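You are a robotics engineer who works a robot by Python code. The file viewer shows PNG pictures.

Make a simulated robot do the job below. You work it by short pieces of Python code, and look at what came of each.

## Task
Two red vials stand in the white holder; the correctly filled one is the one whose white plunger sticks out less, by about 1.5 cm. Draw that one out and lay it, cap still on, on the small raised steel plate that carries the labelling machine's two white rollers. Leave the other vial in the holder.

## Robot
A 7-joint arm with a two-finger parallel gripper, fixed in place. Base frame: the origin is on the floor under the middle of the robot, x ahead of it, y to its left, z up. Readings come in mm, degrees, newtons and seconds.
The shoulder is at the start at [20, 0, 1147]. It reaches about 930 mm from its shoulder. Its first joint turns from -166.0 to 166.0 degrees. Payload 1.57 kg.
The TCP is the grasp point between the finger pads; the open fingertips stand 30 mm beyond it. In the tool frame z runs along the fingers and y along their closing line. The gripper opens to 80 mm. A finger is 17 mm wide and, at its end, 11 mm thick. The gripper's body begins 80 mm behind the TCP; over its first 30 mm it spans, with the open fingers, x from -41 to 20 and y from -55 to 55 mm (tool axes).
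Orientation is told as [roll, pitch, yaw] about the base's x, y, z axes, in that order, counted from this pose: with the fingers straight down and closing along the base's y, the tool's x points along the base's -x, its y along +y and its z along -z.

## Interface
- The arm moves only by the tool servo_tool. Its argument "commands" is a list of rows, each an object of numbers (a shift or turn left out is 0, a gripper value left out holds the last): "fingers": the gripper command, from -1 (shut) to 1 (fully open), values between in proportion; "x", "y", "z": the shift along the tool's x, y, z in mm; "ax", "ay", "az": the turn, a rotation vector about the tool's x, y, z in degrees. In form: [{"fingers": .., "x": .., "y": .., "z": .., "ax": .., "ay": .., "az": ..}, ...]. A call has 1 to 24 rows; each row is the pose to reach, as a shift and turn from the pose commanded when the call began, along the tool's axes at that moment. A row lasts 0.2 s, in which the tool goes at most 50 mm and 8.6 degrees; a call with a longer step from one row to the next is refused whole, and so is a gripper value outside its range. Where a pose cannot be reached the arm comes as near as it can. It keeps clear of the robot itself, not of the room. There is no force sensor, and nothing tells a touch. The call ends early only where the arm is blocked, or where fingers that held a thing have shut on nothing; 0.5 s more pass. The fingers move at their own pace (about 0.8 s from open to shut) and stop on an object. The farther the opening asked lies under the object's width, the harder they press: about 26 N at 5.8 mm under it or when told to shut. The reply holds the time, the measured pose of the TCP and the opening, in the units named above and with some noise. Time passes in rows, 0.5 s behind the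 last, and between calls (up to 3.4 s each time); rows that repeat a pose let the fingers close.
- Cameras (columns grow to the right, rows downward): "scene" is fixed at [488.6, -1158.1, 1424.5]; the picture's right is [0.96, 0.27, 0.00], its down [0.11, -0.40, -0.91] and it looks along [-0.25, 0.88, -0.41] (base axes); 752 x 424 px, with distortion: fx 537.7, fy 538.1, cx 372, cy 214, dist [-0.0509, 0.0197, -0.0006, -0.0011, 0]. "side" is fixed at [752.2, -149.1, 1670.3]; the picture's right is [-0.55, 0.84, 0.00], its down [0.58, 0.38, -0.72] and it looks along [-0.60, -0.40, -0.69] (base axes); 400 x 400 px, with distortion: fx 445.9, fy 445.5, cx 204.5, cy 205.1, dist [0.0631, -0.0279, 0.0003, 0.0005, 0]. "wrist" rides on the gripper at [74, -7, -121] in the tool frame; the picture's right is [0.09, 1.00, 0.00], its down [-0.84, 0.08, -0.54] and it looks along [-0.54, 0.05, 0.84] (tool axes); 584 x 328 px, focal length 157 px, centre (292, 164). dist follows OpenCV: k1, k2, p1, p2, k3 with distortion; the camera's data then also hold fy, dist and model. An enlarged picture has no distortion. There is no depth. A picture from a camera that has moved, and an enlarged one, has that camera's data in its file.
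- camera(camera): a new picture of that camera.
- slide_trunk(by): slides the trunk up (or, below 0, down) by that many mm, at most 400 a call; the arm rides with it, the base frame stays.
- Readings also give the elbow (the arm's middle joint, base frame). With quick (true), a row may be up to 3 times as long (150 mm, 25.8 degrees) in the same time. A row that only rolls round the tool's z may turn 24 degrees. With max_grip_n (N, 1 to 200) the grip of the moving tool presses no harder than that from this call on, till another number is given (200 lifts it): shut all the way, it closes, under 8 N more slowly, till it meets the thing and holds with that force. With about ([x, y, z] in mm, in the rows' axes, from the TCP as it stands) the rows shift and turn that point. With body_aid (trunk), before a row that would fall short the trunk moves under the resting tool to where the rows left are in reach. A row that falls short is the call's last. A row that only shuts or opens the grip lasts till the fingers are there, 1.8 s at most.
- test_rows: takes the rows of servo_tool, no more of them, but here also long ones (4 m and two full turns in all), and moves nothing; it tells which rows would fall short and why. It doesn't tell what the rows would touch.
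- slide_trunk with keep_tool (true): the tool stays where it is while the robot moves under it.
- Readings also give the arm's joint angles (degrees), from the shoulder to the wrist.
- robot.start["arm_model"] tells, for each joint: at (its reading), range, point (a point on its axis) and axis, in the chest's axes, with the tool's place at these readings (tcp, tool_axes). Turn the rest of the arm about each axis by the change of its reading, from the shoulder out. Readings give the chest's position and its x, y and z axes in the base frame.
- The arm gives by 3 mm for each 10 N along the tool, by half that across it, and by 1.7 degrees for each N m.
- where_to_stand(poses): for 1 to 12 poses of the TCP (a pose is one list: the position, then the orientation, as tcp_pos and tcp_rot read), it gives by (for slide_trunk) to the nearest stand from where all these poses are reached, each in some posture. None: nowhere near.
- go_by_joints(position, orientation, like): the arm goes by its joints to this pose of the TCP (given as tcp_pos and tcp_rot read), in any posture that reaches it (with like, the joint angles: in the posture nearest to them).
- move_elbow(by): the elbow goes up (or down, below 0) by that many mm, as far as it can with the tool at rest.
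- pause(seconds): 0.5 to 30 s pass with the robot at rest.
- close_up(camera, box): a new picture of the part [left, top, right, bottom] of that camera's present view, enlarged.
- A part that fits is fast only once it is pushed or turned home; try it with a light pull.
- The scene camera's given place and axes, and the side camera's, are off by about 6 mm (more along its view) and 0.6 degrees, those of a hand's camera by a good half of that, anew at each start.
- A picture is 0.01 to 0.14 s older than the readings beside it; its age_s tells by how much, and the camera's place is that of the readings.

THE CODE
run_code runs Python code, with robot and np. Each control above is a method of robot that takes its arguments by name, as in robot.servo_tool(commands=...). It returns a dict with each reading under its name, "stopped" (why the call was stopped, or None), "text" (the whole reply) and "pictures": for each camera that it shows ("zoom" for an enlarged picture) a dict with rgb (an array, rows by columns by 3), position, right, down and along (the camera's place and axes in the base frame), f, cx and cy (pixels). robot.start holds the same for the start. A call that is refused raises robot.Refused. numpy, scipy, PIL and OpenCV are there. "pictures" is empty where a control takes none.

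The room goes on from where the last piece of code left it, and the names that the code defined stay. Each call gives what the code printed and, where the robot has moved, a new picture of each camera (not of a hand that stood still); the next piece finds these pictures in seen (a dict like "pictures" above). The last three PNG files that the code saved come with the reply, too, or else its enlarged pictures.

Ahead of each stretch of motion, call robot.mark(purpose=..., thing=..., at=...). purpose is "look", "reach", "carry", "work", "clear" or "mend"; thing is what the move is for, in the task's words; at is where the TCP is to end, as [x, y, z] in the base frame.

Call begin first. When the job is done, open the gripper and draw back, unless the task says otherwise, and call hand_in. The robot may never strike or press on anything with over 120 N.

Request:
begin()

```text
The code runs in /workdir/runs/start0.
clock: 0.0
tcp_pos: [249.4, -280.6, 1263.0]
tcp_rot: [0.1, -0.1, 0.1]
finger_gap: 80.0
joint angles: [22.7, -2.5, -27.1, 101.2, -1.1, 81.0, -49.6]
elbow: [27.8, -19.8, 1508.1]
trunk travel left (down, up): [-327.0, 153.0]
chest position: [-0.5, 0.8, 1147.0]
chest axes: [[1.0, 0.0002, 0.0], [-0.0002, 1.0, 0.0], [0.0, 0.0, 1.0]]
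at 0 s; pictures: scene, wrist, side
```

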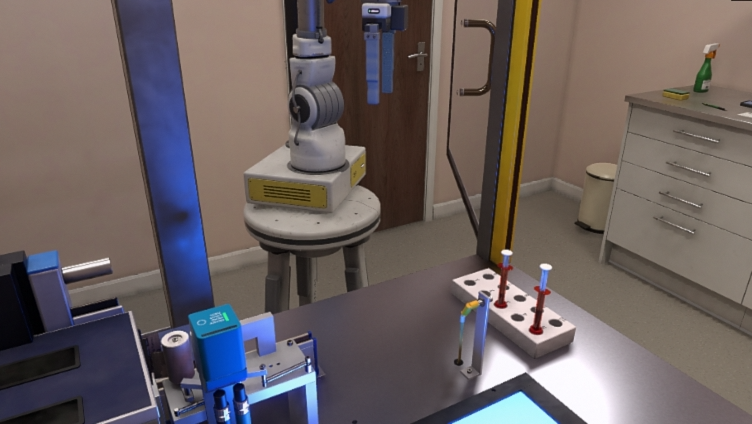

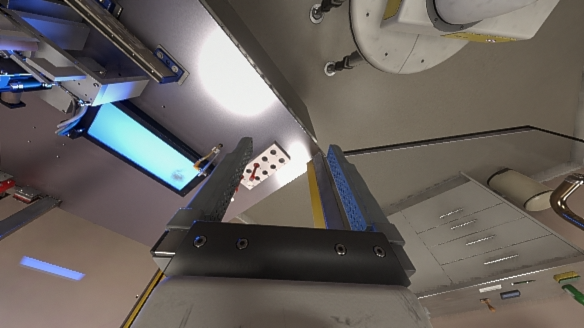

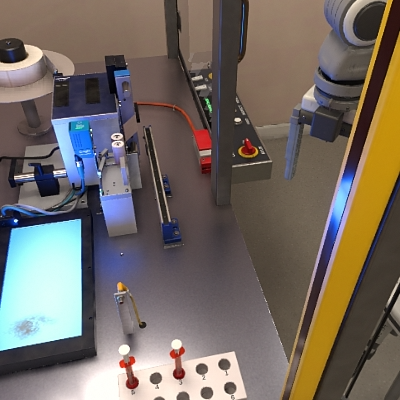

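```python
print(robot.start.keys())
print(robot.start['arm_model'])
for k,v in robot.start['pictures'].items():
    print(k,{a:b for a,b in v.items() if a!='rgb'})
r1=robot.close_up(camera='scene',box=[440,230,600,370])
r2=robot.close_up(camera='side',box=[100,315,250,400])
r3=robot.close_up(camera='side',box=[50,90,200,250])
print(r1['text'])
```

```text
dict_keys(['stopped', 'text', 'clock', 'tcp_pos', 'tcp_rot', 'finger_gap', 'joint angles', 'elbow', 'trunk travel left (down, up)', 'chest position', 'chest axes', 'pictures', 'arm_model'])
{'at': [22.66, -2.48, -27.05, 101.21, -1.07, 81.0, -49.64], 'range': [[-164.0, 164.0], [-84.0, 118.0], [-147.0, 147.0], [2.0, 147.0], [-164.0, 164.0], [-115.0, 115.0], [-172.0, 172.0]], 'point': [[20.0, 0.0, -140.0], [20.0, 0.0, 0.0], [15.7, 1.8, 107.9], [27.7, -20.1, 361.0], [100.4, -106.3, 377.7], [248.7, -280.0, 341.6], [248.8, -279.9, 271.6]], 'axis': [[0.0, 0.0, -1.0], [0.3853, 0.9228, 0.0], [-0.04, 0.0167, 0.9991], [0.7624, 0.6467, 0.0197], [0.6413, -0.7512, -0.1564], [0.7607, 0.6491, 0.0012], [0.0009, 0.0008, -1.0]], 'slides': [False, False, False, False, False, False, False], 'tcp': [248.9, -279.8, 116.6], 'tool_axes': [[-1.0, -0.0021, -0.0009], [-0.0021, 1.0, 0.0008], [0.0009, 0.0008, -1.0]]}
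scene {'position': array([  488.6, -1158.1,  1424.5]), 'right': array([0.9618, 0.2736, 0.    ]), 'down': array([ 0.1134, -0.3986, -0.9101]), 'along': array([-0.249 ,  0.8754, -0.4144]), 'f': 537.7, 'cx': 372.0, 'cy': 214.0, 'fy': 538.1, 'dist': array([-0.0509,  0.0197, -0.0006, -0.0011,  0.    ]), 'model': 'radial', 'age_s': 0.032}
wrist {'position': array([ 176.9, -287.9, 1383.8]), 'right': array([-9.350e-02,  9.956e-01,  7.000e-04]), 'down': array([0.8353, 0.0781, 0.5442]), 'along': array([ 0.5418,  0.0514, -0.8389]), 'f': 156.8, 'cx': 292.0, 'cy': 164.0, 'age_s': 0.017}
side {'position': array([ 752.2, -149.1, 1670.3]), 'right': array([-0.5487,  0.836 ,  0.    ]), 'down': array([ 0.5797,  0.3805, -0.7205]), 'along': array([-0.6024, -0.3953, -0.6934]), 'f': 445.9, 'cx': 204.5, 'cy': 205.1, 'fy': 445.5, 'dist': array([ 0.0631, -0.0279,  0.0003,  0.0005,  0.    ]), 'model': 'radial', 'age_s': 0.035}
2.96 times; it has an f, cx and cy of its own
at 0 s; pictures: 002_zoom.png, 003_zoom.png, 004_zoom.png
```

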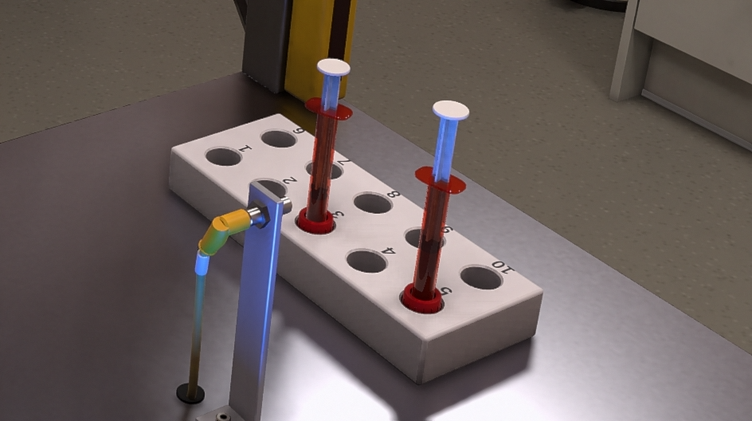

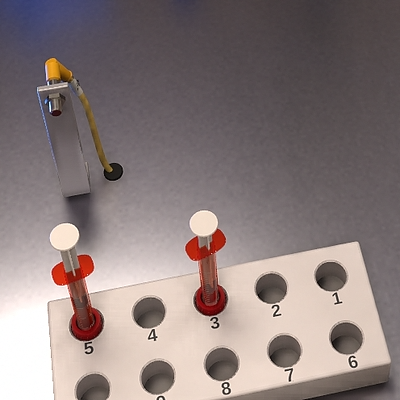

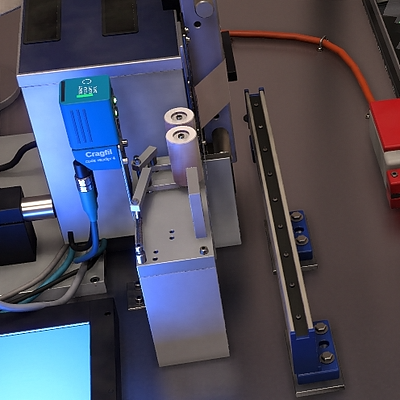

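```python
Z1=r1['pictures']['zoom'];Z2=r2['pictures']['zoom'];Z3=r3['pictures']['zoom']
r4=robot.close_up(camera='scene',box=[140,290,340,424])
r5=robot.close_up(camera='side',box=[85,125,155,205])
r6=robot.close_up(camera='wrist',box=[0,0,200,140])
Z4=r4['pictures']['zoom'];Z5=r5['pictures']['zoom'];Z6=r6['pictures']['zoom']
for z in (Z1,Z2,Z3,Z4,Z5,Z6): print({a:b for a,b in z.items() if a!='rgb'},z['rgb'].shape)
```

```text
{'position': array([  488.6, -1158.1,  1424.5]), 'right': array([0.9618, 0.2736, 0.    ]), 'down': array([ 0.1134, -0.3986, -0.9101]), 'along': array([-0.249 ,  0.8754, -0.4144]), 'f': 1591.1, 'cx': -67.1, 'cy': -47.5, 'age_s': 0.032} (421, 752, 3)
{'position': array([ 752.2, -149.1, 1670.3]), 'right': array([-0.5487,  0.836 ,  0.    ]), 'down': array([ 0.5797,  0.3805, -0.7205]), 'along': array([-0.6024, -0.3953, -0.6934]), 'f': 1196.1, 'cx': 278.4, 'cy': -148.2, 'age_s': 0.035} (400, 400, 3)
{'position': array([ 752.2, -149.1, 1670.3]), 'right': array([-0.5487,  0.836 ,  0.    ]), 'down': array([ 0.5797,  0.3805, -0.7205]), 'along': array([-0.6024, -0.3953, -0.6934]), 'f': 1117.1, 'cx': 397.7, 'cy': 287.4, 'age_s': 0.035} (400, 400, 3)
{'position': array([  488.6, -1158.1,  1424.5]), 'right': array([0.9618, 0.2736, 0.    ]), 'down': array([ 0.1134, -0.3986, -0.9101]), 'along': array([-0.249 ,  0.8754, -0.4144]), 'f': 1649.9, 'cx': 786.1, 'cy': -233.4, 'age_s': 0.032} (421, 752, 3)
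{'position': array([ 752.2, -149.1, 1670.3]), 'right': array([-0.5487,  0.836 ,  0.    ]), 'down': array([ 0.5797,  0.3805, -0.7205]), 'along': array([-0.6024, -0.3953, -0.6934]), 'f': 2231.9, 'cx': 621.4, 'cy': 400.3, 'age_s': 0.035} (400, 400, 3)
{'position': array([ 176.9, -287.9, 1383.8]), 'right': array([-9.350e-02,  9.956e-01,  7.000e-04]), 'down': array([0.8353, 0.0781, 0.5442]), 'along': array([ 0.5418,  0.0514, -0.8389]), 'f': 367.4, 'cx': 684.1, 'cy': 384.2, 'age_s': 0.017} (328, 584, 3)
at 0 s; pictures: 005_zoom.png, 006_zoom.png, 007_zoom.png
```

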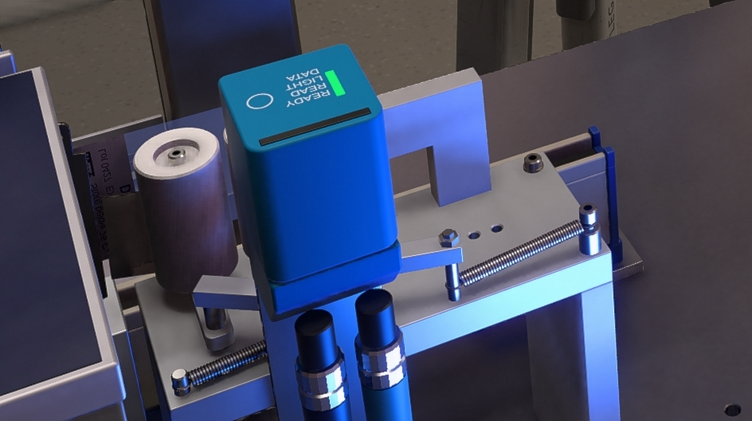

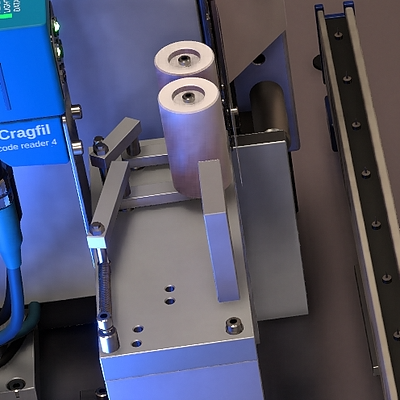

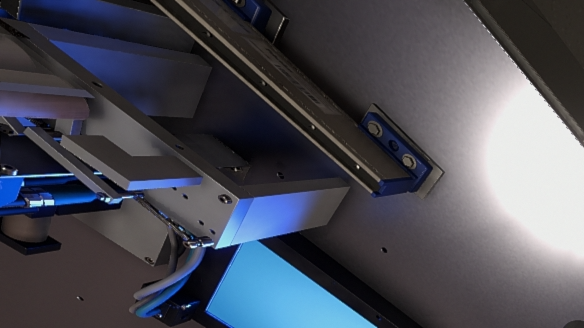

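```python
import cv2
from PIL import Image, ImageDraw
from scipy.spatial.transform import Rotation as Rot
def ray(c,uv):
    u,v=uv
    if 'dist' in c:
        K=np.array([[c['f'],0,c['cx']],[0,c.get('fy',c['f']),c['cy']],[0,0,1]])
        x,y=cv2.undistortPoints(np.array([[[u,v]]],float),K,np.array(c['dist']))[0,0]
    else:
        x=(u-c['cx'])/c['f'];y=(v-c['cy'])/c['f']
    d=np.array(c['along'])+x*np.array(c['right'])+y*np.array(c['down'])
    return np.array(c['position'],float),d/np.linalg.norm(d)
def tri(*obs):
    A=np.zeros((3,3));b=np.zeros(3);rs=[]
    for c,uv in obs:
        p,d=ray(c,uv);M=np.eye(3)-np.outer(d,d);A+=M;b+=M@p;rs.append((p,M))
    X=np.linalg.solve(A,b)
    return X.round(1),[round(float(np.linalg.norm(M@(X-p))),1) for p,M in rs]
def onz(c,uv,z):
    p,d=ray(c,uv);return (p+d*(z-p[2])/d[2]).round(1)
def proj(c,X):
    q=np.array(X,float)-c['position'];z=q@c['along'];x=q@c['right']/z;y=q@c['down']/z
    if 'dist' in c:
        k1,k2,p1,p2,k3=c['dist'];r2=x*x+y*y;s=1+k1*r2+k2*r2*r2
        x,y=x*s+2*p1*x*y+p2*(r2+2*x*x),y*s+p1*(r2+2*y*y)+2*p2*x*y
    return np.array([c['cx']+c['f']*x,c['cy']+c.get('fy',c['f'])*y])
P={'pl3':((Z1,(333,67)),(Z2,(203.5,222))),
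'fl3':((Z1,(329,109)),(Z2,(205,245))),
'cap3':((Z1,(316,217)),(Z2,(210,299))),
'pl5':((Z1,(450.5,110)),(Z2,(64,237))),
'fl5':((Z1,(440,180)),(Z2,(72,269))),
'cap5':((Z1,(422,296)),(Z2,(86,324))),
'h1':((Z1,(223.5,157)),(Z2,(330.5,275))),
'h4':((Z1,(367,261)),(Z2,(149,312))),
'h6':((Z1,(278,139)),(Z2,(346,338))),
'h8':((Z1,(373,202.5)),(Z2,(221,363))),
'hc1':((Z1,(171,148)),(Z2,(358,242))),
'hc5':((Z1,(424,341)),(Z2,(48,301))),
'posttop':((Z1,(267,189)),(Z2,(53,88))),
'pc_near':((Z4,(612,252)),(Z5,(103,357)),(Z6,(216,248))),
'pc_far':((Z4,(543,148)),(Z5,(254,338)),(Z6,(240,199))),
'bolt':((Z4,(533,158)),(Z5,(234,323)),(Z6,(224,199))),
'post':((Z4,(588,208)),(Z5,(103,317)),(Z6,(190,243))),
'roller1':((Z4,(176,154)),(Z5,(184,59))),
'brk_top':((Z4,(482,81)),(Z5,(204,214))),
'brk_bot':((Z4,(491,190)),(Z5,(219,302))),
'armbolt':((Z4,(449,235)),(Z5,(96,228))),
'holeA':((Z4,(474,235.5)),(Z5,(139,329))),
'holeB':((Z4,(497,229)),(Z5,(137,343))),
}
for k,v in P.items(): print(k,*tri(*v))
```

```text
pl3 [ 483.6 -383.2 1021. ] [6.3, 6.3]
fl3 [ 484.2 -382.9  995.1] [6.1, 6.1]
cap3 [ 484.3 -382.4  925.4] [5.9, 5.9]
pl5 [ 540.8 -439.9 1034.9] [6.3, 6.3]
fl5 [ 540.6 -440.5  995.3] [6.6, 6.6]
cap5 [ 540.9 -439.6  924.2] [6.3, 6.3]
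h1 [ 426.8 -326.5  922. ] [6.5, 6.5]
h4 [ 512.4 -411.6  921.7] [6.8, 6.8]
h6 [ 456.7 -296.5  921.6] [6.1, 6.1]
h8 [ 513.8 -353.7  922.4] [6.6, 6.6]
hc1 [ 395.7 -323.4  921. ] [5.9, 5.9]
hc5 [ 542.  -471.7  920.3] [6.8, 6.8]
posttop [ 461.2 -518.2 1024.4] [5.7, 5.7]
pc_near [ 295.7 -720.1 1020.8] [5.6, 7.4, 3.5]
pc_far [ 249.7 -673.4 1021.6] [4.1, 5.8, 3.2]
bolt [ 250.2 -683.9 1025. ] [4.4, 6.1, 3.3]
post [ 288.2 -720.9 1038.3] [4.4, 5.9, 2.6]
roller1 [ 161.9 -776.5 1075.1] [3.7, 3.7]
brk_top [ 237.9 -700.8 1068.8] [4.8, 4.8]
brk_bot [ 237.6 -701.2 1018.9] [4.9, 4.9]
armbolt [ 250.  -756.4 1044.8] [4.5, 4.5]
holeA [ 252.2 -728.2 1013.3] [6.2, 6.2]
holeB [ 259.1 -722.7 1013.3] [6.5, 6.5]
at 0 s; pictures: none, as the robot has not moved
```

```python
r=robot.close_up(camera='scene',box=[320,0,445,110]);Z7=r['pictures']['zoom']
r=robot.close_up(camera='side',box=[265,90,365,190]);Z8=r['pictures']['zoom']
r=robot.close_up(camera='wrist',box=[170,110,400,240]);Z9=r['pictures']['zoom']
```

```text
at 0 s; pictures: 008_zoom.png, 009_zoom.png, 010_zoom.png
```

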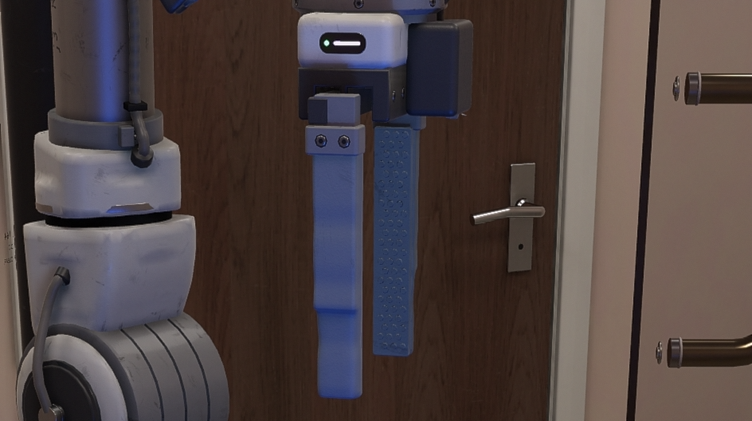

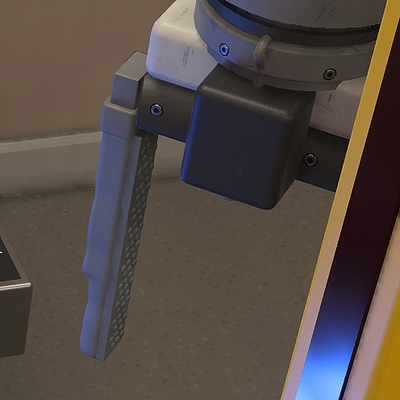

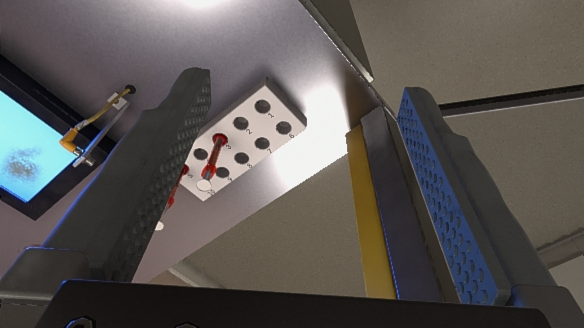

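```python
R0=np.diag([-1.,1,-1])
def Rof(rpy): return Rot.from_euler('xyz',rpy,degrees=True).as_matrix()@R0
def rpyof(R): return Rot.from_matrix(R@R0.T).as_euler('xyz',degrees=True)
p0=np.array(robot.start['tcp_pos']);Rs=Rof(robot.start['tcp_rot'])
for nm,c in (('Z7',Z7),('Z8',Z8),('Z9',Z9)):
    for t in ([8.5,40,30],[-8.5,40,30],[8.5,-40,30],[-8.5,-40,30],[8.5,-51,30],[-8.5,-51,30],[74,-7,-121]):
        print(nm,t,proj(c,p0+Rs@np.array(t)).round(1))
r=robot.close_up(camera='scene',box=[215,305,335,400]);Z10=r['pictures']['zoom']
r=robot.close_up(camera='side',box=[86,135,150,199]);Z11=r['pictures']['zoom']
r=robot.close_up(camera='wrist',box=[0,40,125,110]);Z12=r['pictures']['zoom']
def save(c,name,s=2,gain=1.0,box=None):
    a=c['rgb']
    if box: a=a[box[1]:box[3],box[0]:box[2]]
    a=(255*(a/255.)**(1/gain)).astype(np.uint8)
    Image.fromarray(a).resize((int(a.shape[1]*s),int(a.shape[0]*s)),Image.LANCZOS).save(name)
save(Z10,'a.png',2,1.3);save(Z11,'b.png',2.5,1.3);save(Z12,'c.png',2.5,1.6)
```

```text
Z7 [8.5, 40, 30] [362.9 341.6]
Z7 [-8.5, 40, 30] [398.3 343.5]
Z7 [8.5, -40, 30] [314.6 378.1]
Z7 [-8.5, -40, 30] [352.6 380.4]
Z7 [8.5, -51, 30] [307.3 383.6]
Z7 [-8.5, -51, 30] [345.8 386. ]
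Z7 [74, -7, -121] [185.3  -4.8]
Z8 [8.5, 40, 30] [324.1 415.4]
Z8 [-8.5, 40, 30] [307.  442.3]
Z8 [8.5, -40, 30] [121.2 337.6]
Z8 [-8.5, -40, 30] [101.8 362.1]
Z8 [8.5, -51, 30] [ 94.8 327.5]
Z8 [-8.5, -51, 30] [ 75.1 351.7]
Z8 [74, -7, -121] [356.9 -78.9]
Z9 [8.5, 40, 30] [409.  76.]
Z9 [-8.5, 40, 30] [400.1 111.7]
Z9 [8.5, -40, 30] [214.   59.1]
Z9 [-8.5, -40, 30] [215.5  96.6]
Z9 [8.5, -51, 30] [186.4  56.7]
Z9 [-8.5, -51, 30] [189.5  94.5]
Z9 [74, -7, -121] [261.5 702.6]
at 0 s; pictures: a.png, b.png, c.png
```

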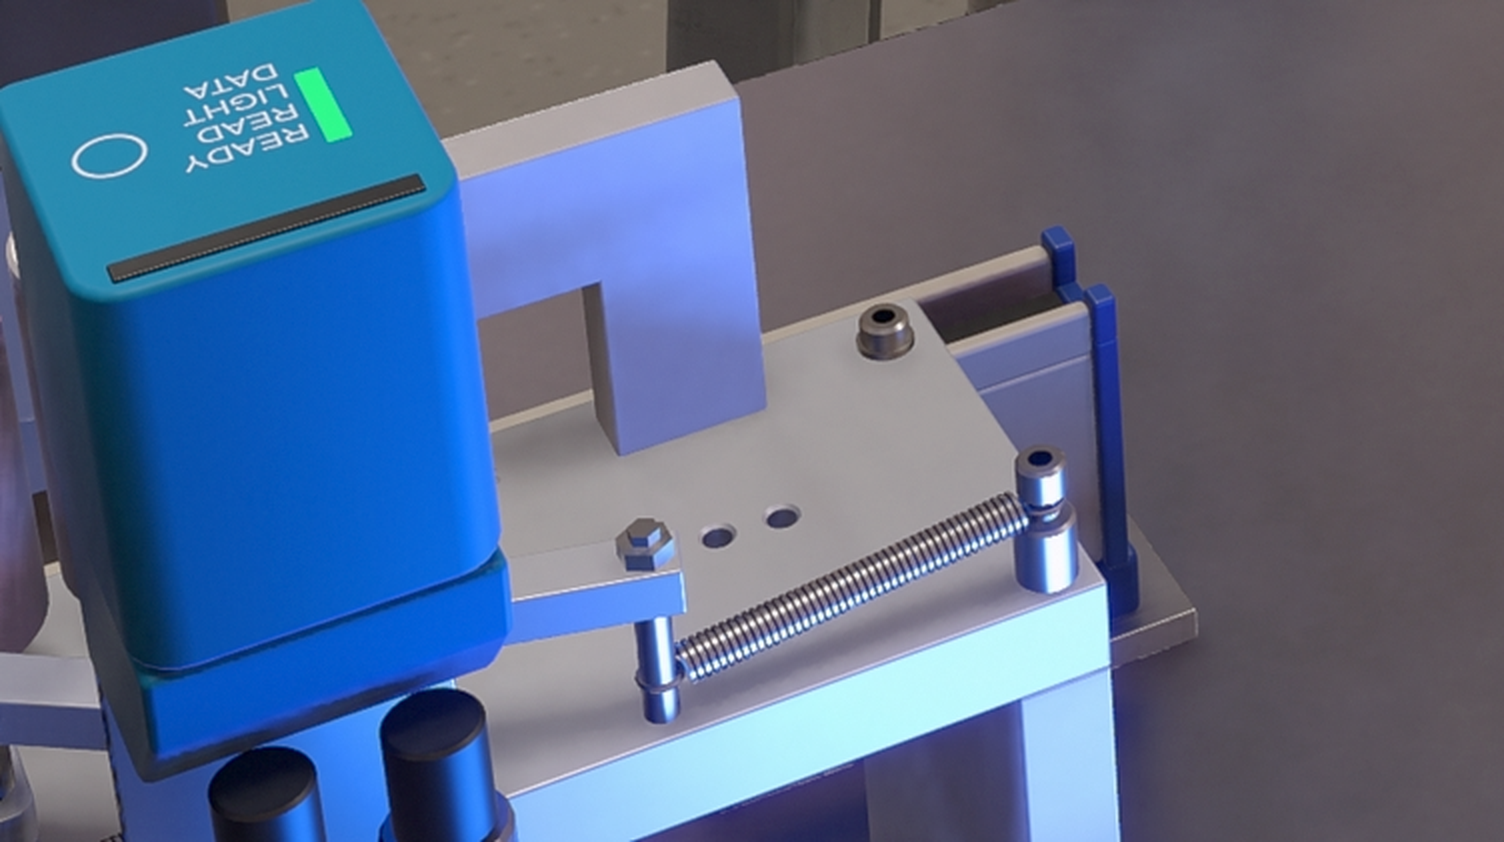

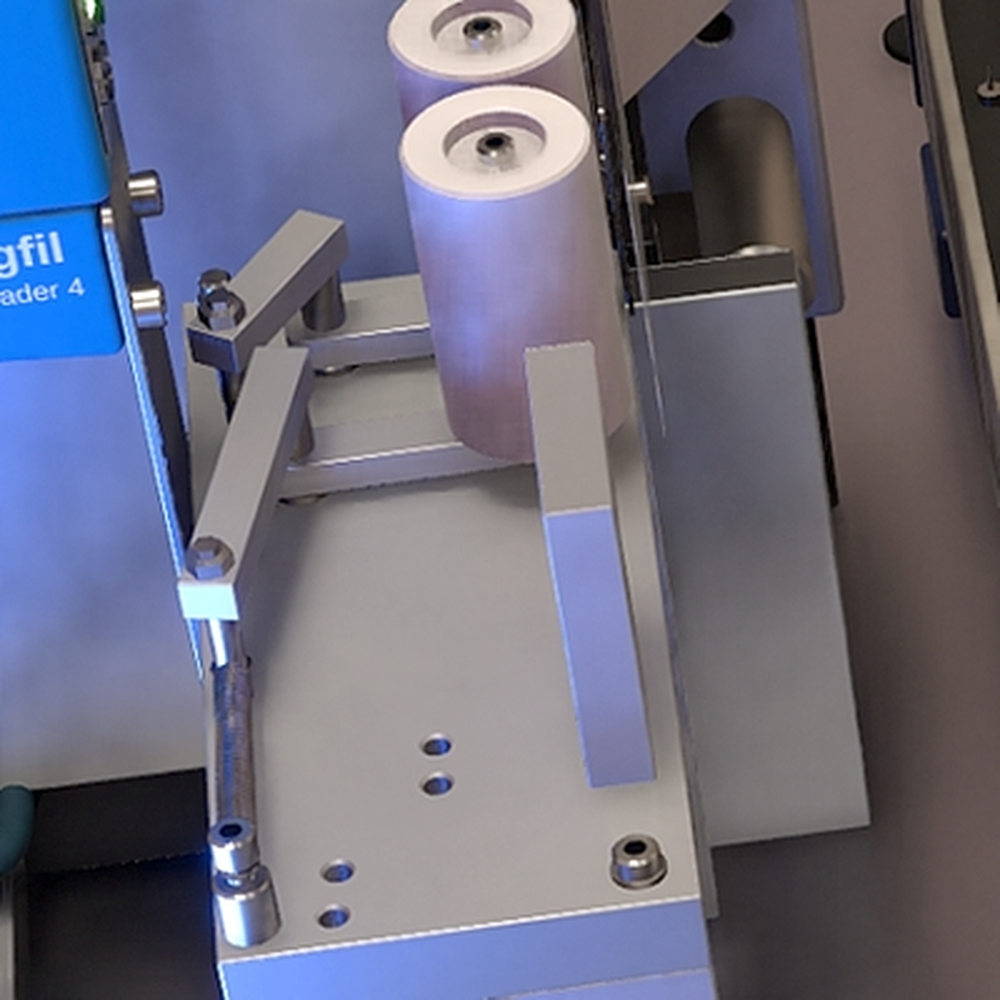

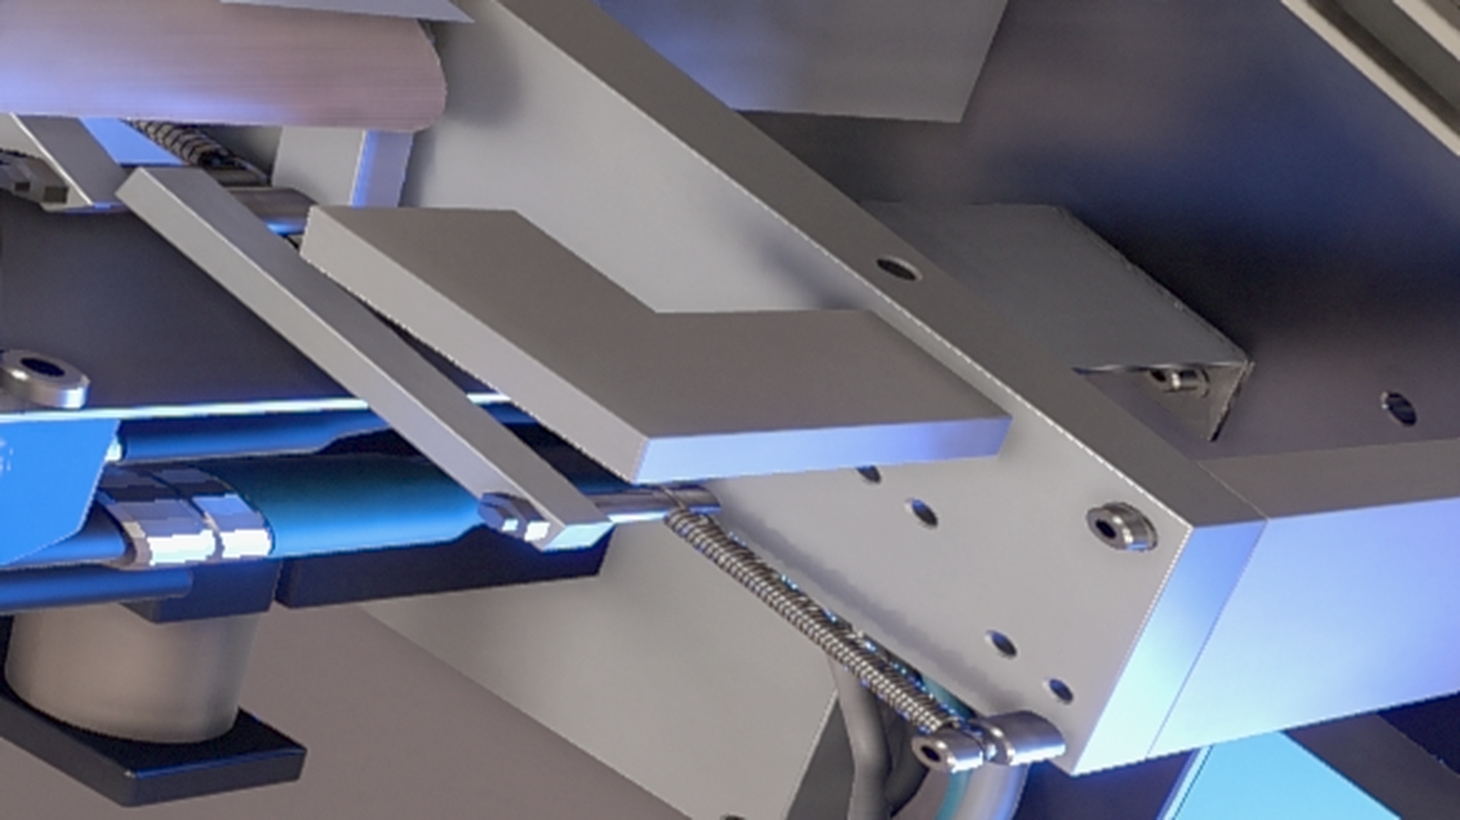

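```python
from scipy.optimize import least_squares
for z in (Z1,Z4,Z7,Z10): z['cam']='scene'
for z in (Z2,Z3,Z5,Z8,Z11): z['cam']='side'
for z in (Z6,Z9,Z12): z['cam']='wrist'
S0=robot.start['pictures']
for k in S0: S0[k]['cam']=k
def sc(uv,s): return ((uv[0]+.5)/s-.5,(uv[1]+.5)/s-.5)
A=lambda *uv:(Z10,sc(uv,2));B=lambda *uv:(Z11,sc(uv,2.5));C=lambda *uv:(Z12,sc(uv,2.5))
P={'pl3':[(Z1,(333,67)),(Z2,(203.5,222)),(Z9,(204,185))],
'fl3':[(Z1,(329,109)),(Z2,(205,245))],
'cap3':[(Z1,(316,217)),(Z2,(210,299))],
'pl5':[(Z1,(450.5,110)),(Z2,(64,237))],
'fl5':[(Z1,(440,180)),(Z2,(72,269))],
'cap5':[(Z1,(422,296)),(Z2,(86,324))],
'h1':[(Z1,(223.5,157)),(Z2,(330.5,275)),(Z9,(262,106.5))],
'h4':[(Z1,(367,261)),(Z2,(149,312)),(Z9,(200.5,154))],
'h6':[(Z1,(278,139)),(Z2,(346,338)),(Z9,(284,128))],
'h8':[(Z1,(373,202.5)),(Z2,(221,363)),(Z9,(241.5,158.5))],
'hc1':[(Z1,(171,148)),(Z2,(358,242))],
'hc5':[(Z1,(424,341)),(Z2,(48,301))],
'posttop':[(Z1,(267,189)),(Z2,(53,88))],
'pc_near':[A(1106,583),B(220,962),C(1072,773)],
'pc_far':[A(914,297),B(697,897),C(1191,525)],
'bolt':[A(884,316),B(636,848),C(1106,526)],
'post':[A(1040,457),B(231,831),C(932,750)],
'roller1':[(Z4,(176,154)),B(482,26)],
'brk_top':[A(738,97),B(546,514),C(636,482)],
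'brk_top2':[A(714,60),B(610,508),C(645,439)],
'brk_bot':[A(766,407),B(591,787),C(998,456)],
'brk_end':[B(526,349),C(301,252)],
'armbolt':[A(645,527),B(207,548),C(490,510)],
'armend':[A(682,571),B(180,586),C(541,549)],
'armback':[B(308,348),C(137,168)],
'holeA':[A(717,535),B(436,745)],
'holeB':[A(782,516),B(437,784),C(922,512)],
'holeC':[B(338,871),C(1001,643)],
'holeD':[B(333,916),C(1058,689)],
}
W=lambda t:p0+Rs@np.array(t,float)
CP=[(Z7,(374,354),W([8.5,40,30])),(Z7,(410.5,356),W([-8.5,40,30])),
(Z8,(104,361),W([-8.5,-40,30])),(Z8,(123,336.5),W([8.5,-40,30])),
(Z9,(406,86),W([8.5,40,30])),(Z9,(210,69),W([8.5,-40,30]))]
COR={k:np.zeros(6) for k in ('scene','side','wrist')}
def cc(c,cor=None):
    d=(cor or COR)[c['cam']]
    M=np.array([c['right'],c['down'],c['along']]).T
    M2=M@Rot.from_rotvec(np.radians(d[3:])).as_matrix()
    o=dict(c);o['position']=np.array(c['position'])+M@d[:3];o['right'],o['down'],o['along']=M2.T
    return o
def ba(extra=None,verbose=True):
    global COR,X
    names=list(P);x0=np.concatenate([np.zeros(18)]+[tri(*P[n])[0] for n in names])
    def res(x):
        cor={k:x[6*i:6*i+6] for i,k in enumerate(('scene','side','wrist'))}
        pts={n:x[18+3*i:21+3*i] for i,n in enumerate(names)}
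        r=[]
        for k,s in (('scene',1),('side',1),('wrist',.6)): r+=list(cor[k]/(s*np.array([4,4,7,.4,.4,.4])))
        cache={}
        def e(c,uv,Xp,s0):
            if id(c) not in cache: cache[id(c)]=cc(c,cor)
            c2=cache[id(c)];dep=(Xp-c2['position'])@c2['along']
            sig=np.hypot(.7,s0*c['f']/dep)
            return list((proj(c2,Xp)-np.array(uv))/sig)
        for n in names:
            for c,uv in P[n]: r+=e(c,uv,pts[n],.35)
        for c,uv,Xp in CP: r+=e(c,uv,Xp,.7)
        for g in (('pc_near','pc_far','brk_bot','holeA','holeB','holeC','holeD'),('h1','h4','h6','h8')):
            zz=np.array([pts[n][2] for n in g]);r+=list((zz-zz.mean())/.4)
        if extra: r+=extra(pts)
        return np.array(r)
    s=least_squares(res,x0,loss='soft_l1')
    COR={k:s.x[6*i:6*i+6] for i,k in enumerate(('scene','side','wrist'))}
    X={n:s.x[18+3*i:21+3*i] for i,n in enumerate(names)}
    cov=np.linalg.inv(s.jac.T@s.jac);sd=np.sqrt(np.diag(cov))
    print({k:v.round(2) for k,v in COR.items()},'rms',np.sqrt(np.mean(s.fun**2)),np.abs(s.fun).max())
    if verbose:
        for i,n in enumerate(names): print(n,X[n].round(1),'uv',uvz(X[n]),'sd',sd[18+3*i:21+3*i].round(1))
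U=np.array([1,-1,0])/2**.5;V=np.array([1,1,0])/2**.5;Zh=np.array([0,0,1.])
def uvz(p): return np.array([p@U,p@V,p[2]]).round(1)
def xyz(u,v,z): return u*U+v*V+z*Zh
ba()
```

```text
{'scene': array([-3.94, -3.05, 11.66,  0.31, -0.04, -0.08]), 'side': array([ 0.38, -0.44, -1.71, -0.09, -0.13, -0.04]), 'wrist': array([ 1.25, -3.16, -2.18,  0.2 ,  0.06, -0.09])} rms 0.41059849925993086 1.6656550177563922
pl3 [ 481.1 -381.2 1026. ] uv [ 609.7   70.7 1026. ] sd [2.  1.4 2. ]
fl3 [ 481.8 -380.7 1000.4] uv [ 609.9   71.5 1000.4] sd [2.1 1.4 2.2]
cap3 [ 482.  -379.9  931.8] uv [609.5  72.2 931.8] sd [2.2 1.6 2.7]
pl5 [ 538.  -437.1 1039.9] uv [ 689.5   71.3 1039.9] sd [2.5 1.7 2. ]
fl5 [ 538.  -437.6 1000.7] uv [ 689.8   71.  1000.7] sd [2.5 1.8 2.2]
cap5 [ 538.4 -436.3  930.5] uv [689.2  72.2 930.5] sd [2.6 1.9 2.7]
h1 [ 424.9 -324.8  928.3] uv [530.1  70.8 928.3] sd [1.8 1.3 2.7]
h4 [ 510.  -408.9  928.2] uv [649.7  71.5 928.2] sd [2.4 1.7 2.7]
h6 [ 454.6 -294.7  928.2] uv [529.8 113.1 928.2] sd [2.  1.3 2.7]
h8 [ 511.3 -351.2  928.4] uv [609.9 113.2 928.4] sd [2.3 1.5 2.7]
hc1 [ 393.9 -321.7  927.3] uv [506.   51.1 927.3] sd [1.6 1.3 2.7]
hc5 [ 539.6 -468.2  926.6] uv [712.6  50.5 926.6] sd [2.6 2.1 2.8]
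posttop [ 459.1 -515.8 1029.5] uv [ 689.3  -40.1 1029.5] sd [2.  2.1 2. ]
pc_near [ 294.1 -717.6 1024.7] uv [ 715.3 -299.5 1024.7] sd [1.6 3.6 2.1]
pc_far [ 247.9 -671.7 1024.9] uv [ 650.2 -299.7 1024.9] sd [1.4 3.2 2.1]
bolt [ 248.3 -681.7 1029.3] uv [ 657.6 -306.5 1029.3] sd [1.4 3.3 2.1]
post [ 286.4 -718.3 1042.9] uv [ 710.4 -305.4 1042.9] sd [1.5 3.6 2. ]
roller1 [ 164.8 -774.1 1081.1] uv [ 663.9 -430.8 1081.1] sd [1.8 4.  2. ]
brk_top [ 238.9 -698.5 1074.1] uv [ 662.9 -325.  1074.1] sd [1.4 3.4 1.8]
brk_top2 [ 232.7 -692.5 1074.4] uv [ 654.2 -325.1 1074.4] sd [1.4 3.3 1.8]
brk_bot [ 239.  -698.6 1025. ] uv [ 663. -325. 1025.] sd [1.5 3.4 2.1]
brk_end [ 212.7 -724.9 1074.1] uv [ 663.  -362.2 1074.1] sd [1.5 3.6 2. ]
armbolt [ 250.9 -753.9 1052.3] uv [ 710.4 -355.7 1052.3] sd [1.6 3.8 2. ]
armend [ 256.4 -755.1 1048.3] uv [ 715.3 -352.7 1048.3] sd [1.6 3.8 2.1]
armback [ 206.8 -776.2 1048.9] uv [ 695.1 -402.6 1048.9] sd [1.7 4.1 2.2]
holeA [ 243.6 -723.3 1024.8] uv [ 683.7 -339.2 1024.8] sd [1.6 3.6 2.1]
holeB [ 249.9 -717.5 1024.8] uv [ 684.1 -330.7 1024.8] sd [1.5 3.6 2.1]
holeC [ 271.2 -716.7 1024.9] uv [ 698.5 -315.  1024.9] sd [1.5 3.6 2.1]
holeD [ 278.4 -711.  1024.9] uv [ 699.6 -305.9 1024.9] sd [1.5 3.5 2.1]
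at 0 s; pictures: none, as the robot has not moved
```

```python
def zoom(cam,box):
    z=robot.close_up(camera=cam,box=[int(round(b)) for b in box])['pictures']['zoom'];z['cam']=cam;return z
def T(*obs):
    p,e=tri(*[(cc(c),uv) for c,uv in obs]);return uvz(p),e
def OZ(c,uv,z): return uvz(onz(cc(c),uv,z))
def OP(c,uv,n,val):
    p,d=ray(cc(c),uv);return uvz(p+d*(val-p@n)/(d@n))
print('holder bottom',OP(Z1,(420,383),U,714))
print('right post base',OZ(S0['side'],(217,207),900),OZ(S0['side'],(231,205),900))
print('left post base',OZ(Z1,(243,73),900),OZ(Z1,(285,93),900),OZ(Z1,(320,105),900))
print('link top edge',[OZ(*B(283,468),z) for z in (1031,1033,1035)],[OZ(*C(352,205),z) for z in (1031,1033,1035)],[OZ(*B(460,445),z) for z in (1031,1033,1035)])
print('roller2',OZ(*B(494,143),1081), OZ(*B(495,198),1081))
print('reader',T((Z4,(382,112)),(Z3,(108,100))),T((Z4,(346,44)),(Z3,(108,100))),T((Z4,(382,112)),(Z3,(60,102))))
Z13=zoom('scene',[465,243,555,315]);Z14=zoom('side',[148,330,208,390]);Z15=zoom('wrist',[215,140,310,195])
save(Z13,'a.png',2,1.2);save(Z14,'b.png',2.5,1.2);save(Z15,'c.png',2.5,1.2)
```

```text
holder bottom [714.   50.9 901.5]
right post base [ 448.1 -342.9  900. ] [ 412.2 -342.8  900. ]
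left post base [414.3 182.8 900. ] [450.  189.5 900. ] [473.8 199.  900. ]
link top edge [array([ 701.5, -398.3, 1031. ]), array([ 701.3, -395.7, 1033. ]), array([ 701.1, -393.1, 1035. ])] [array([ 695.2, -397.3, 1031. ]), array([ 693. , -395.5, 1033. ]), array([ 691. , -393.7, 1035. ])] [array([ 675.9, -398.4, 1031. ]), array([ 675.7, -395.8, 1033. ]), array([ 675.6, -393.3, 1035. ])]
roller2 [ 663.9 -402.  1081. ] [ 664.7 -388.9 1081. ]
reader (array([ 724.1, -382.2, 1128.3]), [10.7, 10.7]) (array([ 717.1, -382. , 1139.3]), [0.5, 0.5]) (array([ 756.4, -383.2, 1140.7]), [0.8, 0.8])
at 0 s; pictures: a.png, b.png, c.png
```

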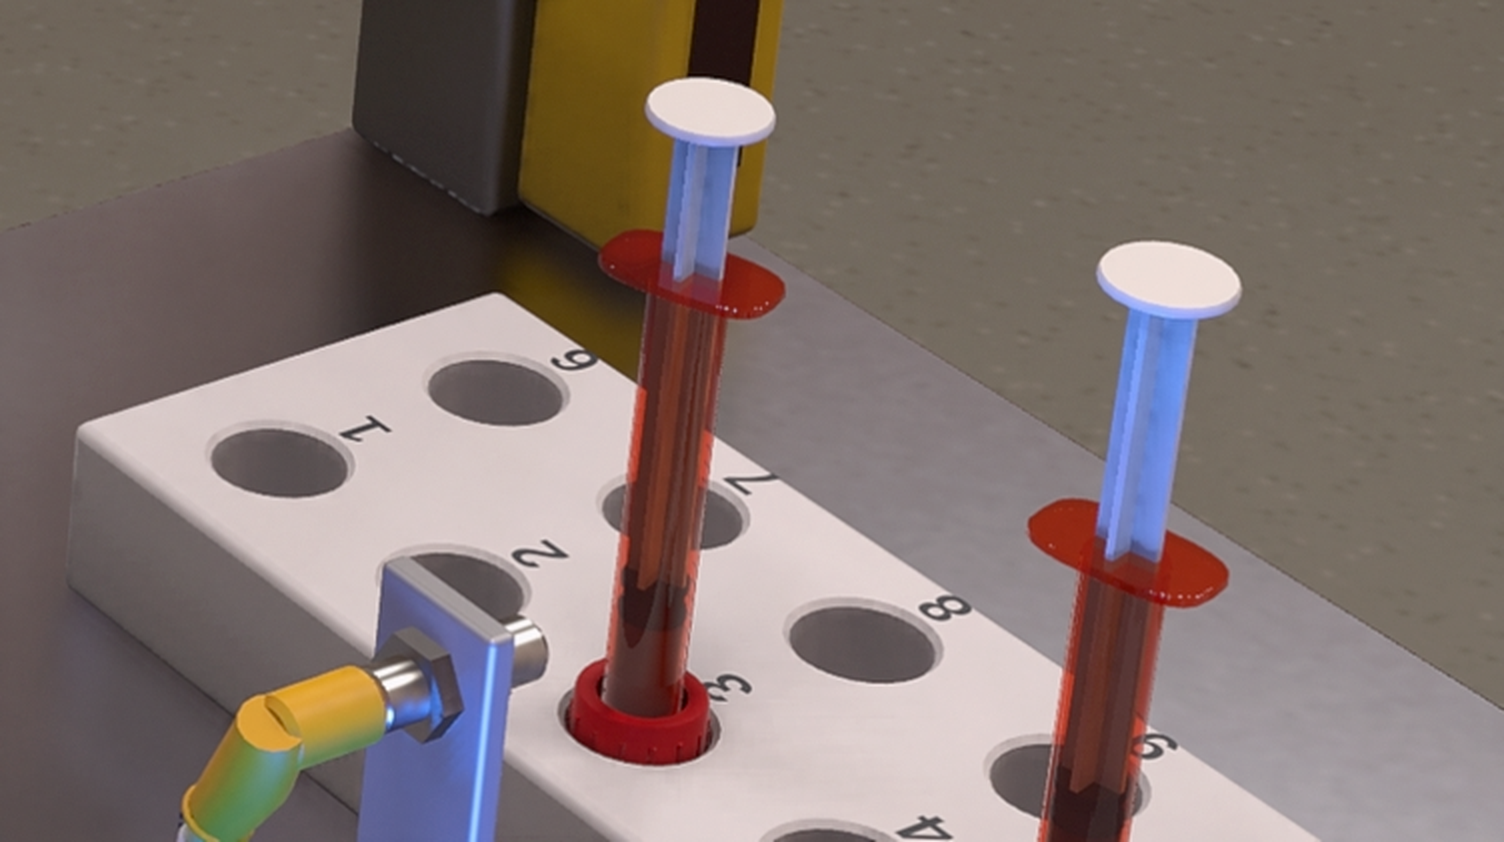

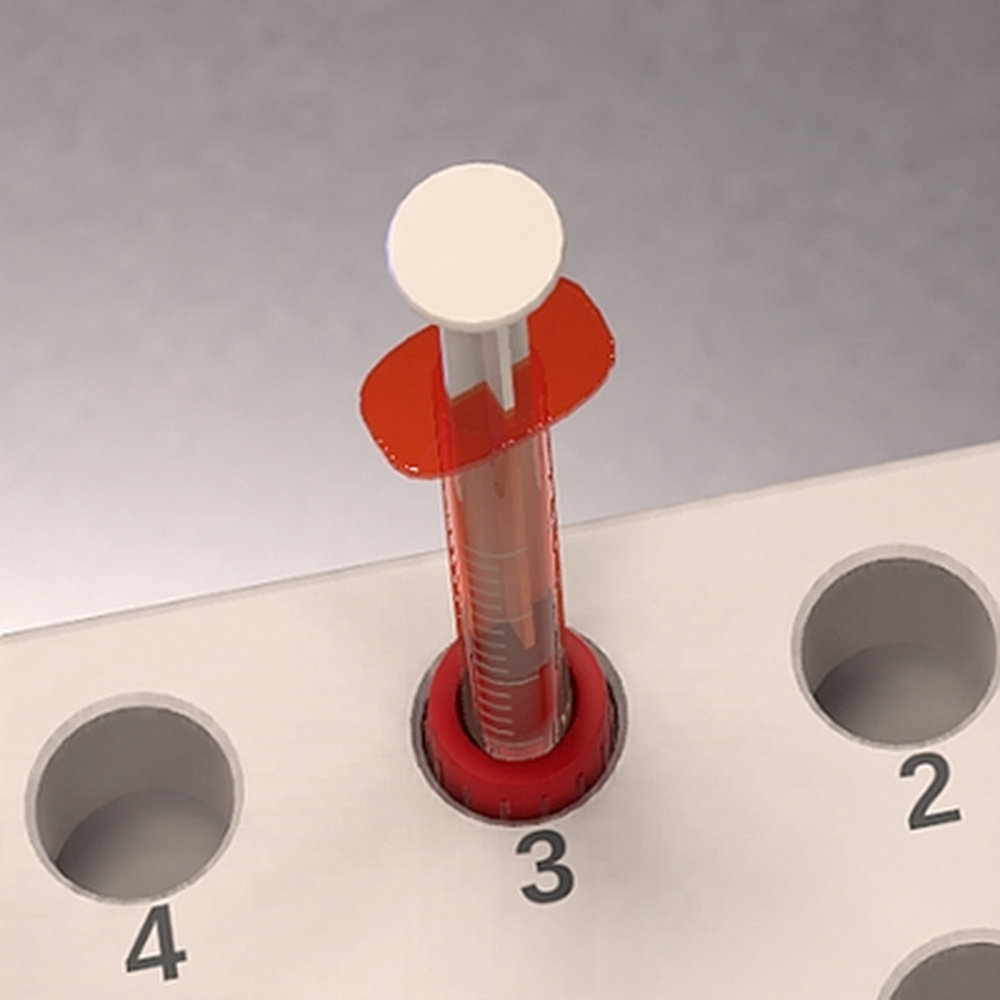

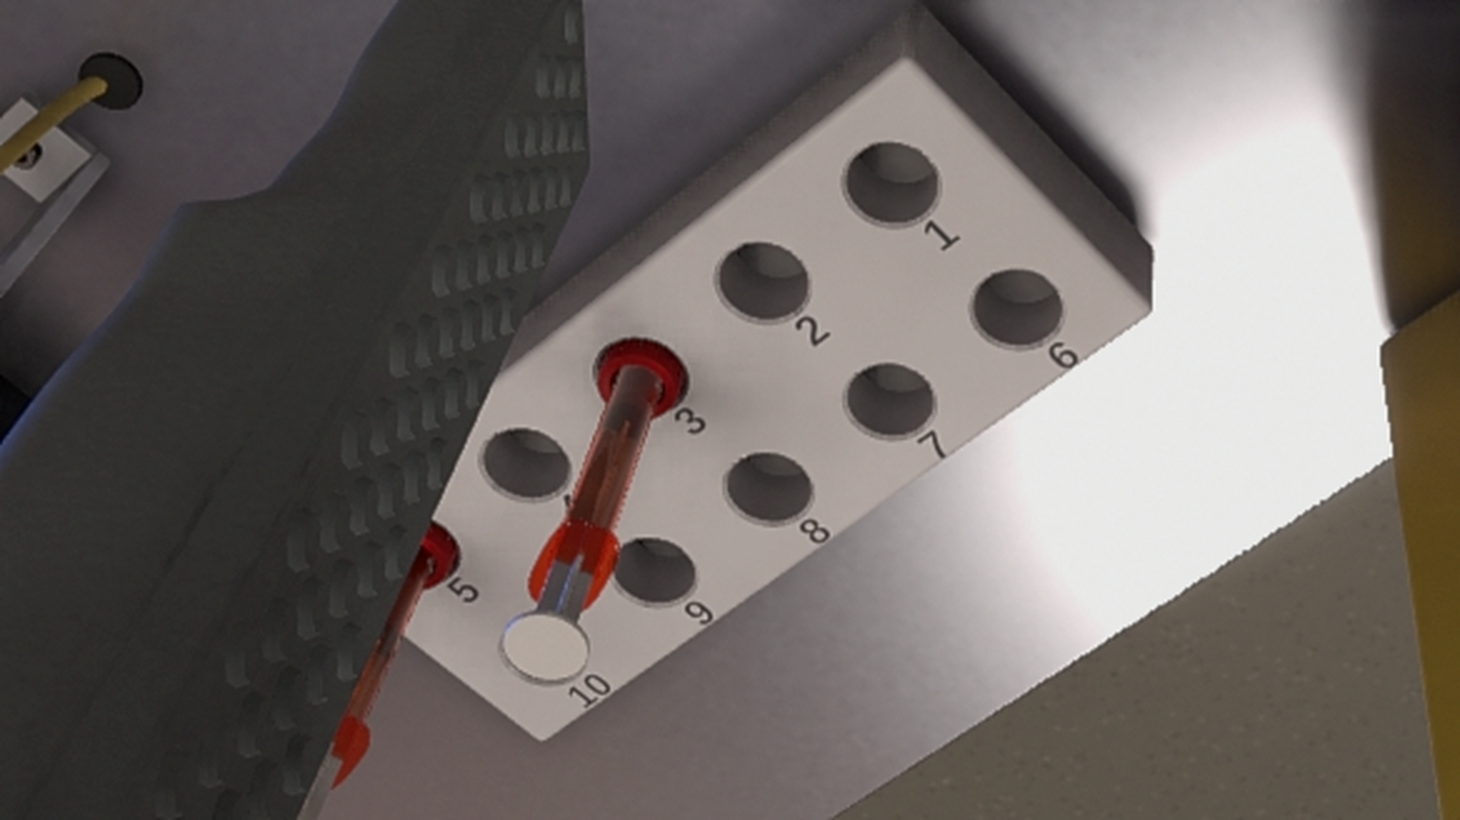

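```python
A2=lambda *uv:(Z13,sc(uv,2));B2=lambda *uv:(Z14,sc(uv,2.5));C2=lambda *uv:(Z15,sc(uv,2.5))
P['pl3']=[A2(710,109),B2(476,242),C2(545,649)]
P['fl3']=[A2(692,273),B2(488,376)]
P['h1']=[A2(280,459),(Z2,(330.5,275)),C2(891,184)]
P['h2']=[B2(900,647),C2(762,282)]
P['h3']=[A2(639,724),B2(520,724),C2(641,378)]
P['h4']=[(Z1,(367,261)),B2(134,798),C2(525,465)]
P['h6']=[A2(496,389),(Z2,(346,338)),C2(1017,309)]
P['h8']=[A2(863,640),(Z2,(221,363)),C2(768,489)]
ba(verbose=False)
for n in ('pl3','fl3','h3','h1','h2','h4','pl5','fl5','pc_near','pc_far','brk_bot','post'): print(n,uvz(X[n]))
zf=X['fl3'][2]
def rect(c,u0,v0,z,half=20,s=15):
    c2=cc(c);n=int(2*half*s);g=(np.arange(n)-n/2)/s
    uu,vv=np.meshgrid(u0+g,v0-g)
    Q=uu[...,None]*U+vv[...,None]*V+z*Zh-c2['position']
    d=Q@c2['along'];mx=c['cx']+c['f']*(Q@c2['right'])/d;my=c['cy']+c['f']*(Q@c2['down'])/d
    return cv2.remap(c['rgb'],mx.astype(np.float32),my.astype(np.float32),cv2.INTER_CUBIC)
f=uvz(X['fl3'])
Image.fromarray(np.hstack([rect(c,f[0],f[1],zf) for c in (Z14,Z13)])).save('a.png')
print('disc',OZ(*B2(388,250),1026),OZ(*B2(564,235),1026))
print('cap',OZ(*B2(426,720),930),OZ(*B2(615,705),930))
print('barrel',OZ(*B2(447,500),975),OZ(*B2(557,490),975), OZ(*A2(631,430),975),OZ(*A2(713,432),975))
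for z in (905,908,911,914,917): print('hole bottom',z,OZ(*B2(140,792),z))
print('hole top',OZ(*B2(130,706),927))
```

```text
{'scene': array([-3.64, -4.58, 12.25,  0.22, -0.05, -0.1 ]), 'side': array([ 0.06, -0.93, -1.36, -0.12, -0.1 , -0.01]), 'wrist': array([ 1.4 , -3.16, -2.37,  0.19,  0.08, -0.12])} rms 0.4161876867981481 1.7495165062287286
pl3 [ 609.7   71.1 1026.7]
fl3 [ 609.6   71.3 1001.2]
h3 [609.6  71.5 928.5]
h1 [529.8  71.1 929. ]
h2 [569.5  71.2 928.5]
h4 [649.6  71.4 928.7]
pl5 [ 689.5   71.3 1040.4]
fl5 [ 689.8   70.9 1001.3]
pc_near [ 715.  -299.  1025.2]
pc_far [ 650.  -299.3 1025.4]
brk_bot [ 662.7 -324.5 1025.5]
post [ 710.1 -304.9 1043.3]
disc [ 617.7   69.9 1026. ] [ 601.3   71.8 1026. ]
cap [618.8  69.8 930. ] [599.5  72.1 930. ]
barrel [614.5  69.6 975. ] [603.6  70.7 975. ] [605.  68. 975.] [610.9  77.6 975. ]
hole bottom 905 [649.1  59.5 905. ]
hole bottom 908 [649.  61. 908.]
hole bottom 911 [648.9  62.3 911. ]
hole bottom 914 [648.8  63.8 914. ]
hole bottom 917 [648.8  65.2 917. ]
hole top [648.6  60.7 927. ]
at 0 s; pictures: a.png
```

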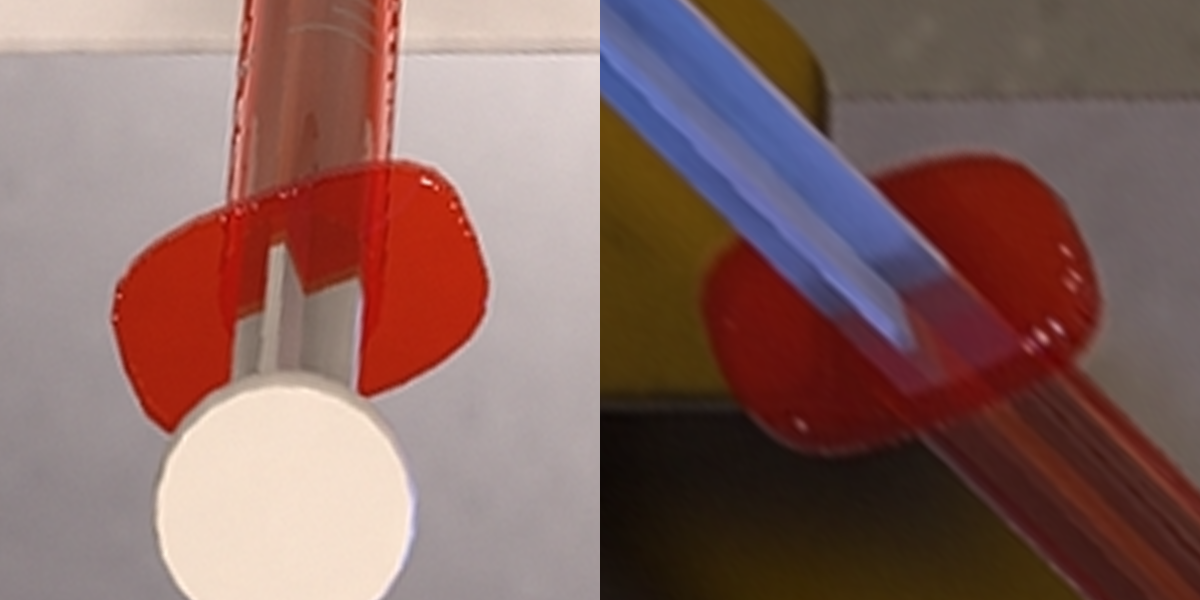

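```python
AM=robot.start['arm_model']
def fk(q,chest=np.array([-.5,.8,1147.])):
    R=np.eye(3);t=np.zeros(3);pts=[]
    for i in range(7):
        a=np.array(AM['axis'][i]);p=np.array(AM['point'][i]);pts.append(R@p+t+chest)
        Ri=Rot.from_rotvec(a/np.linalg.norm(a)*np.radians(q[i]-AM['at'][i])).as_matrix()
        t=R@(p-Ri@p)+t;R=R@Ri
    return R@np.array(AM['tcp'])+t+chest,R@np.array(AM['tool_axes']).T,pts
def ik(p,R,q0):
    lo,hi=np.array(AM['range']).T
    def r(q):
        a,b,_=fk(q);return np.concatenate([a-p,300*Rot.from_matrix(b@R.T).as_rotvec(),.01*(q-q0)])
    s=least_squares(r,np.clip(q0,lo+.1,hi-.1),bounds=(lo,hi));return s.x,np.linalg.norm(s.fun[:6])
def rv(ax,deg): return Rot.from_rotvec(np.array(ax)*np.radians(deg)).as_matrix()
def frame(z,y):
    z=z/np.linalg.norm(z);y=y-z*(y@z);y/=np.linalg.norm(y);return np.array([np.cross(y,z),y,z]).T
Rg=frame(V-Zh,-U);print(Rg.round(2),rpyof(Rg))
Rp=rv(Zh,2)@rv(V,-3)@rv(U,-90)@Rg;print([uvz(100*Rp[:,i]) for i in range(3)],rpyof(Rp))
G=np.array([0,0,27.])
pg=xyz(609.6,71.4,977)-Rg@G
pp=xyz(685,-325,1035.7)-Rp@G
ppre=pg-45*Rg[:,2]
q=np.array(robot.start['joint angles'],float)
for nm,p,R in (('pre',ppre,Rg),('g',pg,Rg),('lift',pg+50*Zh,Rg),('above',pp+50*Zh+30*V,Rp),('place',pp,Rp)):
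    q,e=ik(p,R,q);print(nm,q.round(0),round(e,2),[uvz(x) for x in np.array(fk(q)[2])[[3,5]]])
def rows(poses,pc,Rc,fing=None):
    out=[]
    for i,(p,R) in enumerate(poses):
        d=Rc.T@(p-pc);a=np.degrees(Rot.from_matrix(Rc.T@R).as_rotvec())
        o=dict(zip(('x','y','z','ax','ay','az'),[round(float(t),3) for t in (*d,*a)]))
        if fing is not None and fing[i] is not None: o['fingers']=float(fing[i])
        out.append(o)
    return out
print(robot.test_rows(commands=rows([(ppre,Rg),(pg,Rg),(pg+50*Zh,Rg),(pp+50*Zh+30*V,Rp),(pp,Rp)],p0,Rs))['text'])
print(robot.where_to_stand(poses=[[*map(float,pg),*map(float,rpyof(Rg))],[*map(float,pp),*map(float,rpyof(Rp))]])['text'])
```

```text
[[-0.5  -0.71  0.5 ]
 [-0.5   0.71  0.5 ]
 [-0.71  0.   -0.71]] [-3.18055468e-15 -4.50000000e+01  4.50000000e+01]
[array([ -1.2, -70.8,  70.6]), array([-99.8,  -3.5,  -5.2]), array([  6.2, -70.5, -70.6])] [-4.23877202 44.92153183 44.0041039 ]
pre [  62.   53.    5.   69.   41.   76. -121.] 0.0 [array([ 309. ,  -73.1, 1335.8]), array([ 609.6, -138.6, 1187. ])]
g [  60.   55.    6.   71.   42.   71. -122.] 0.0 [array([ 317.6,  -61.8, 1326.9]), array([ 609.6, -106.8, 1155.2])]
lift [  59.   50.    5.   70.   42.   74. -118.] 0.0 [array([ 303.9,  -57.5, 1349.8]), array([ 609.6, -106.8, 1205.2])]
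above [  43.   65.  -42.   41.   -6.   65. -102.] 0.0 [array([ 350.2,    3.8, 1277.8]), array([ 669.4, -117.3, 1263.7])]
place [  46.   69.  -41.   41.   -5.   60. -101.] 0.0 [array([ 358. ,  -12.1, 1252.8]), array([ 669.4, -147.3, 1213.7])]
every row is in reach
by: None
at 0 s; pictures: scene, wrist, side
```

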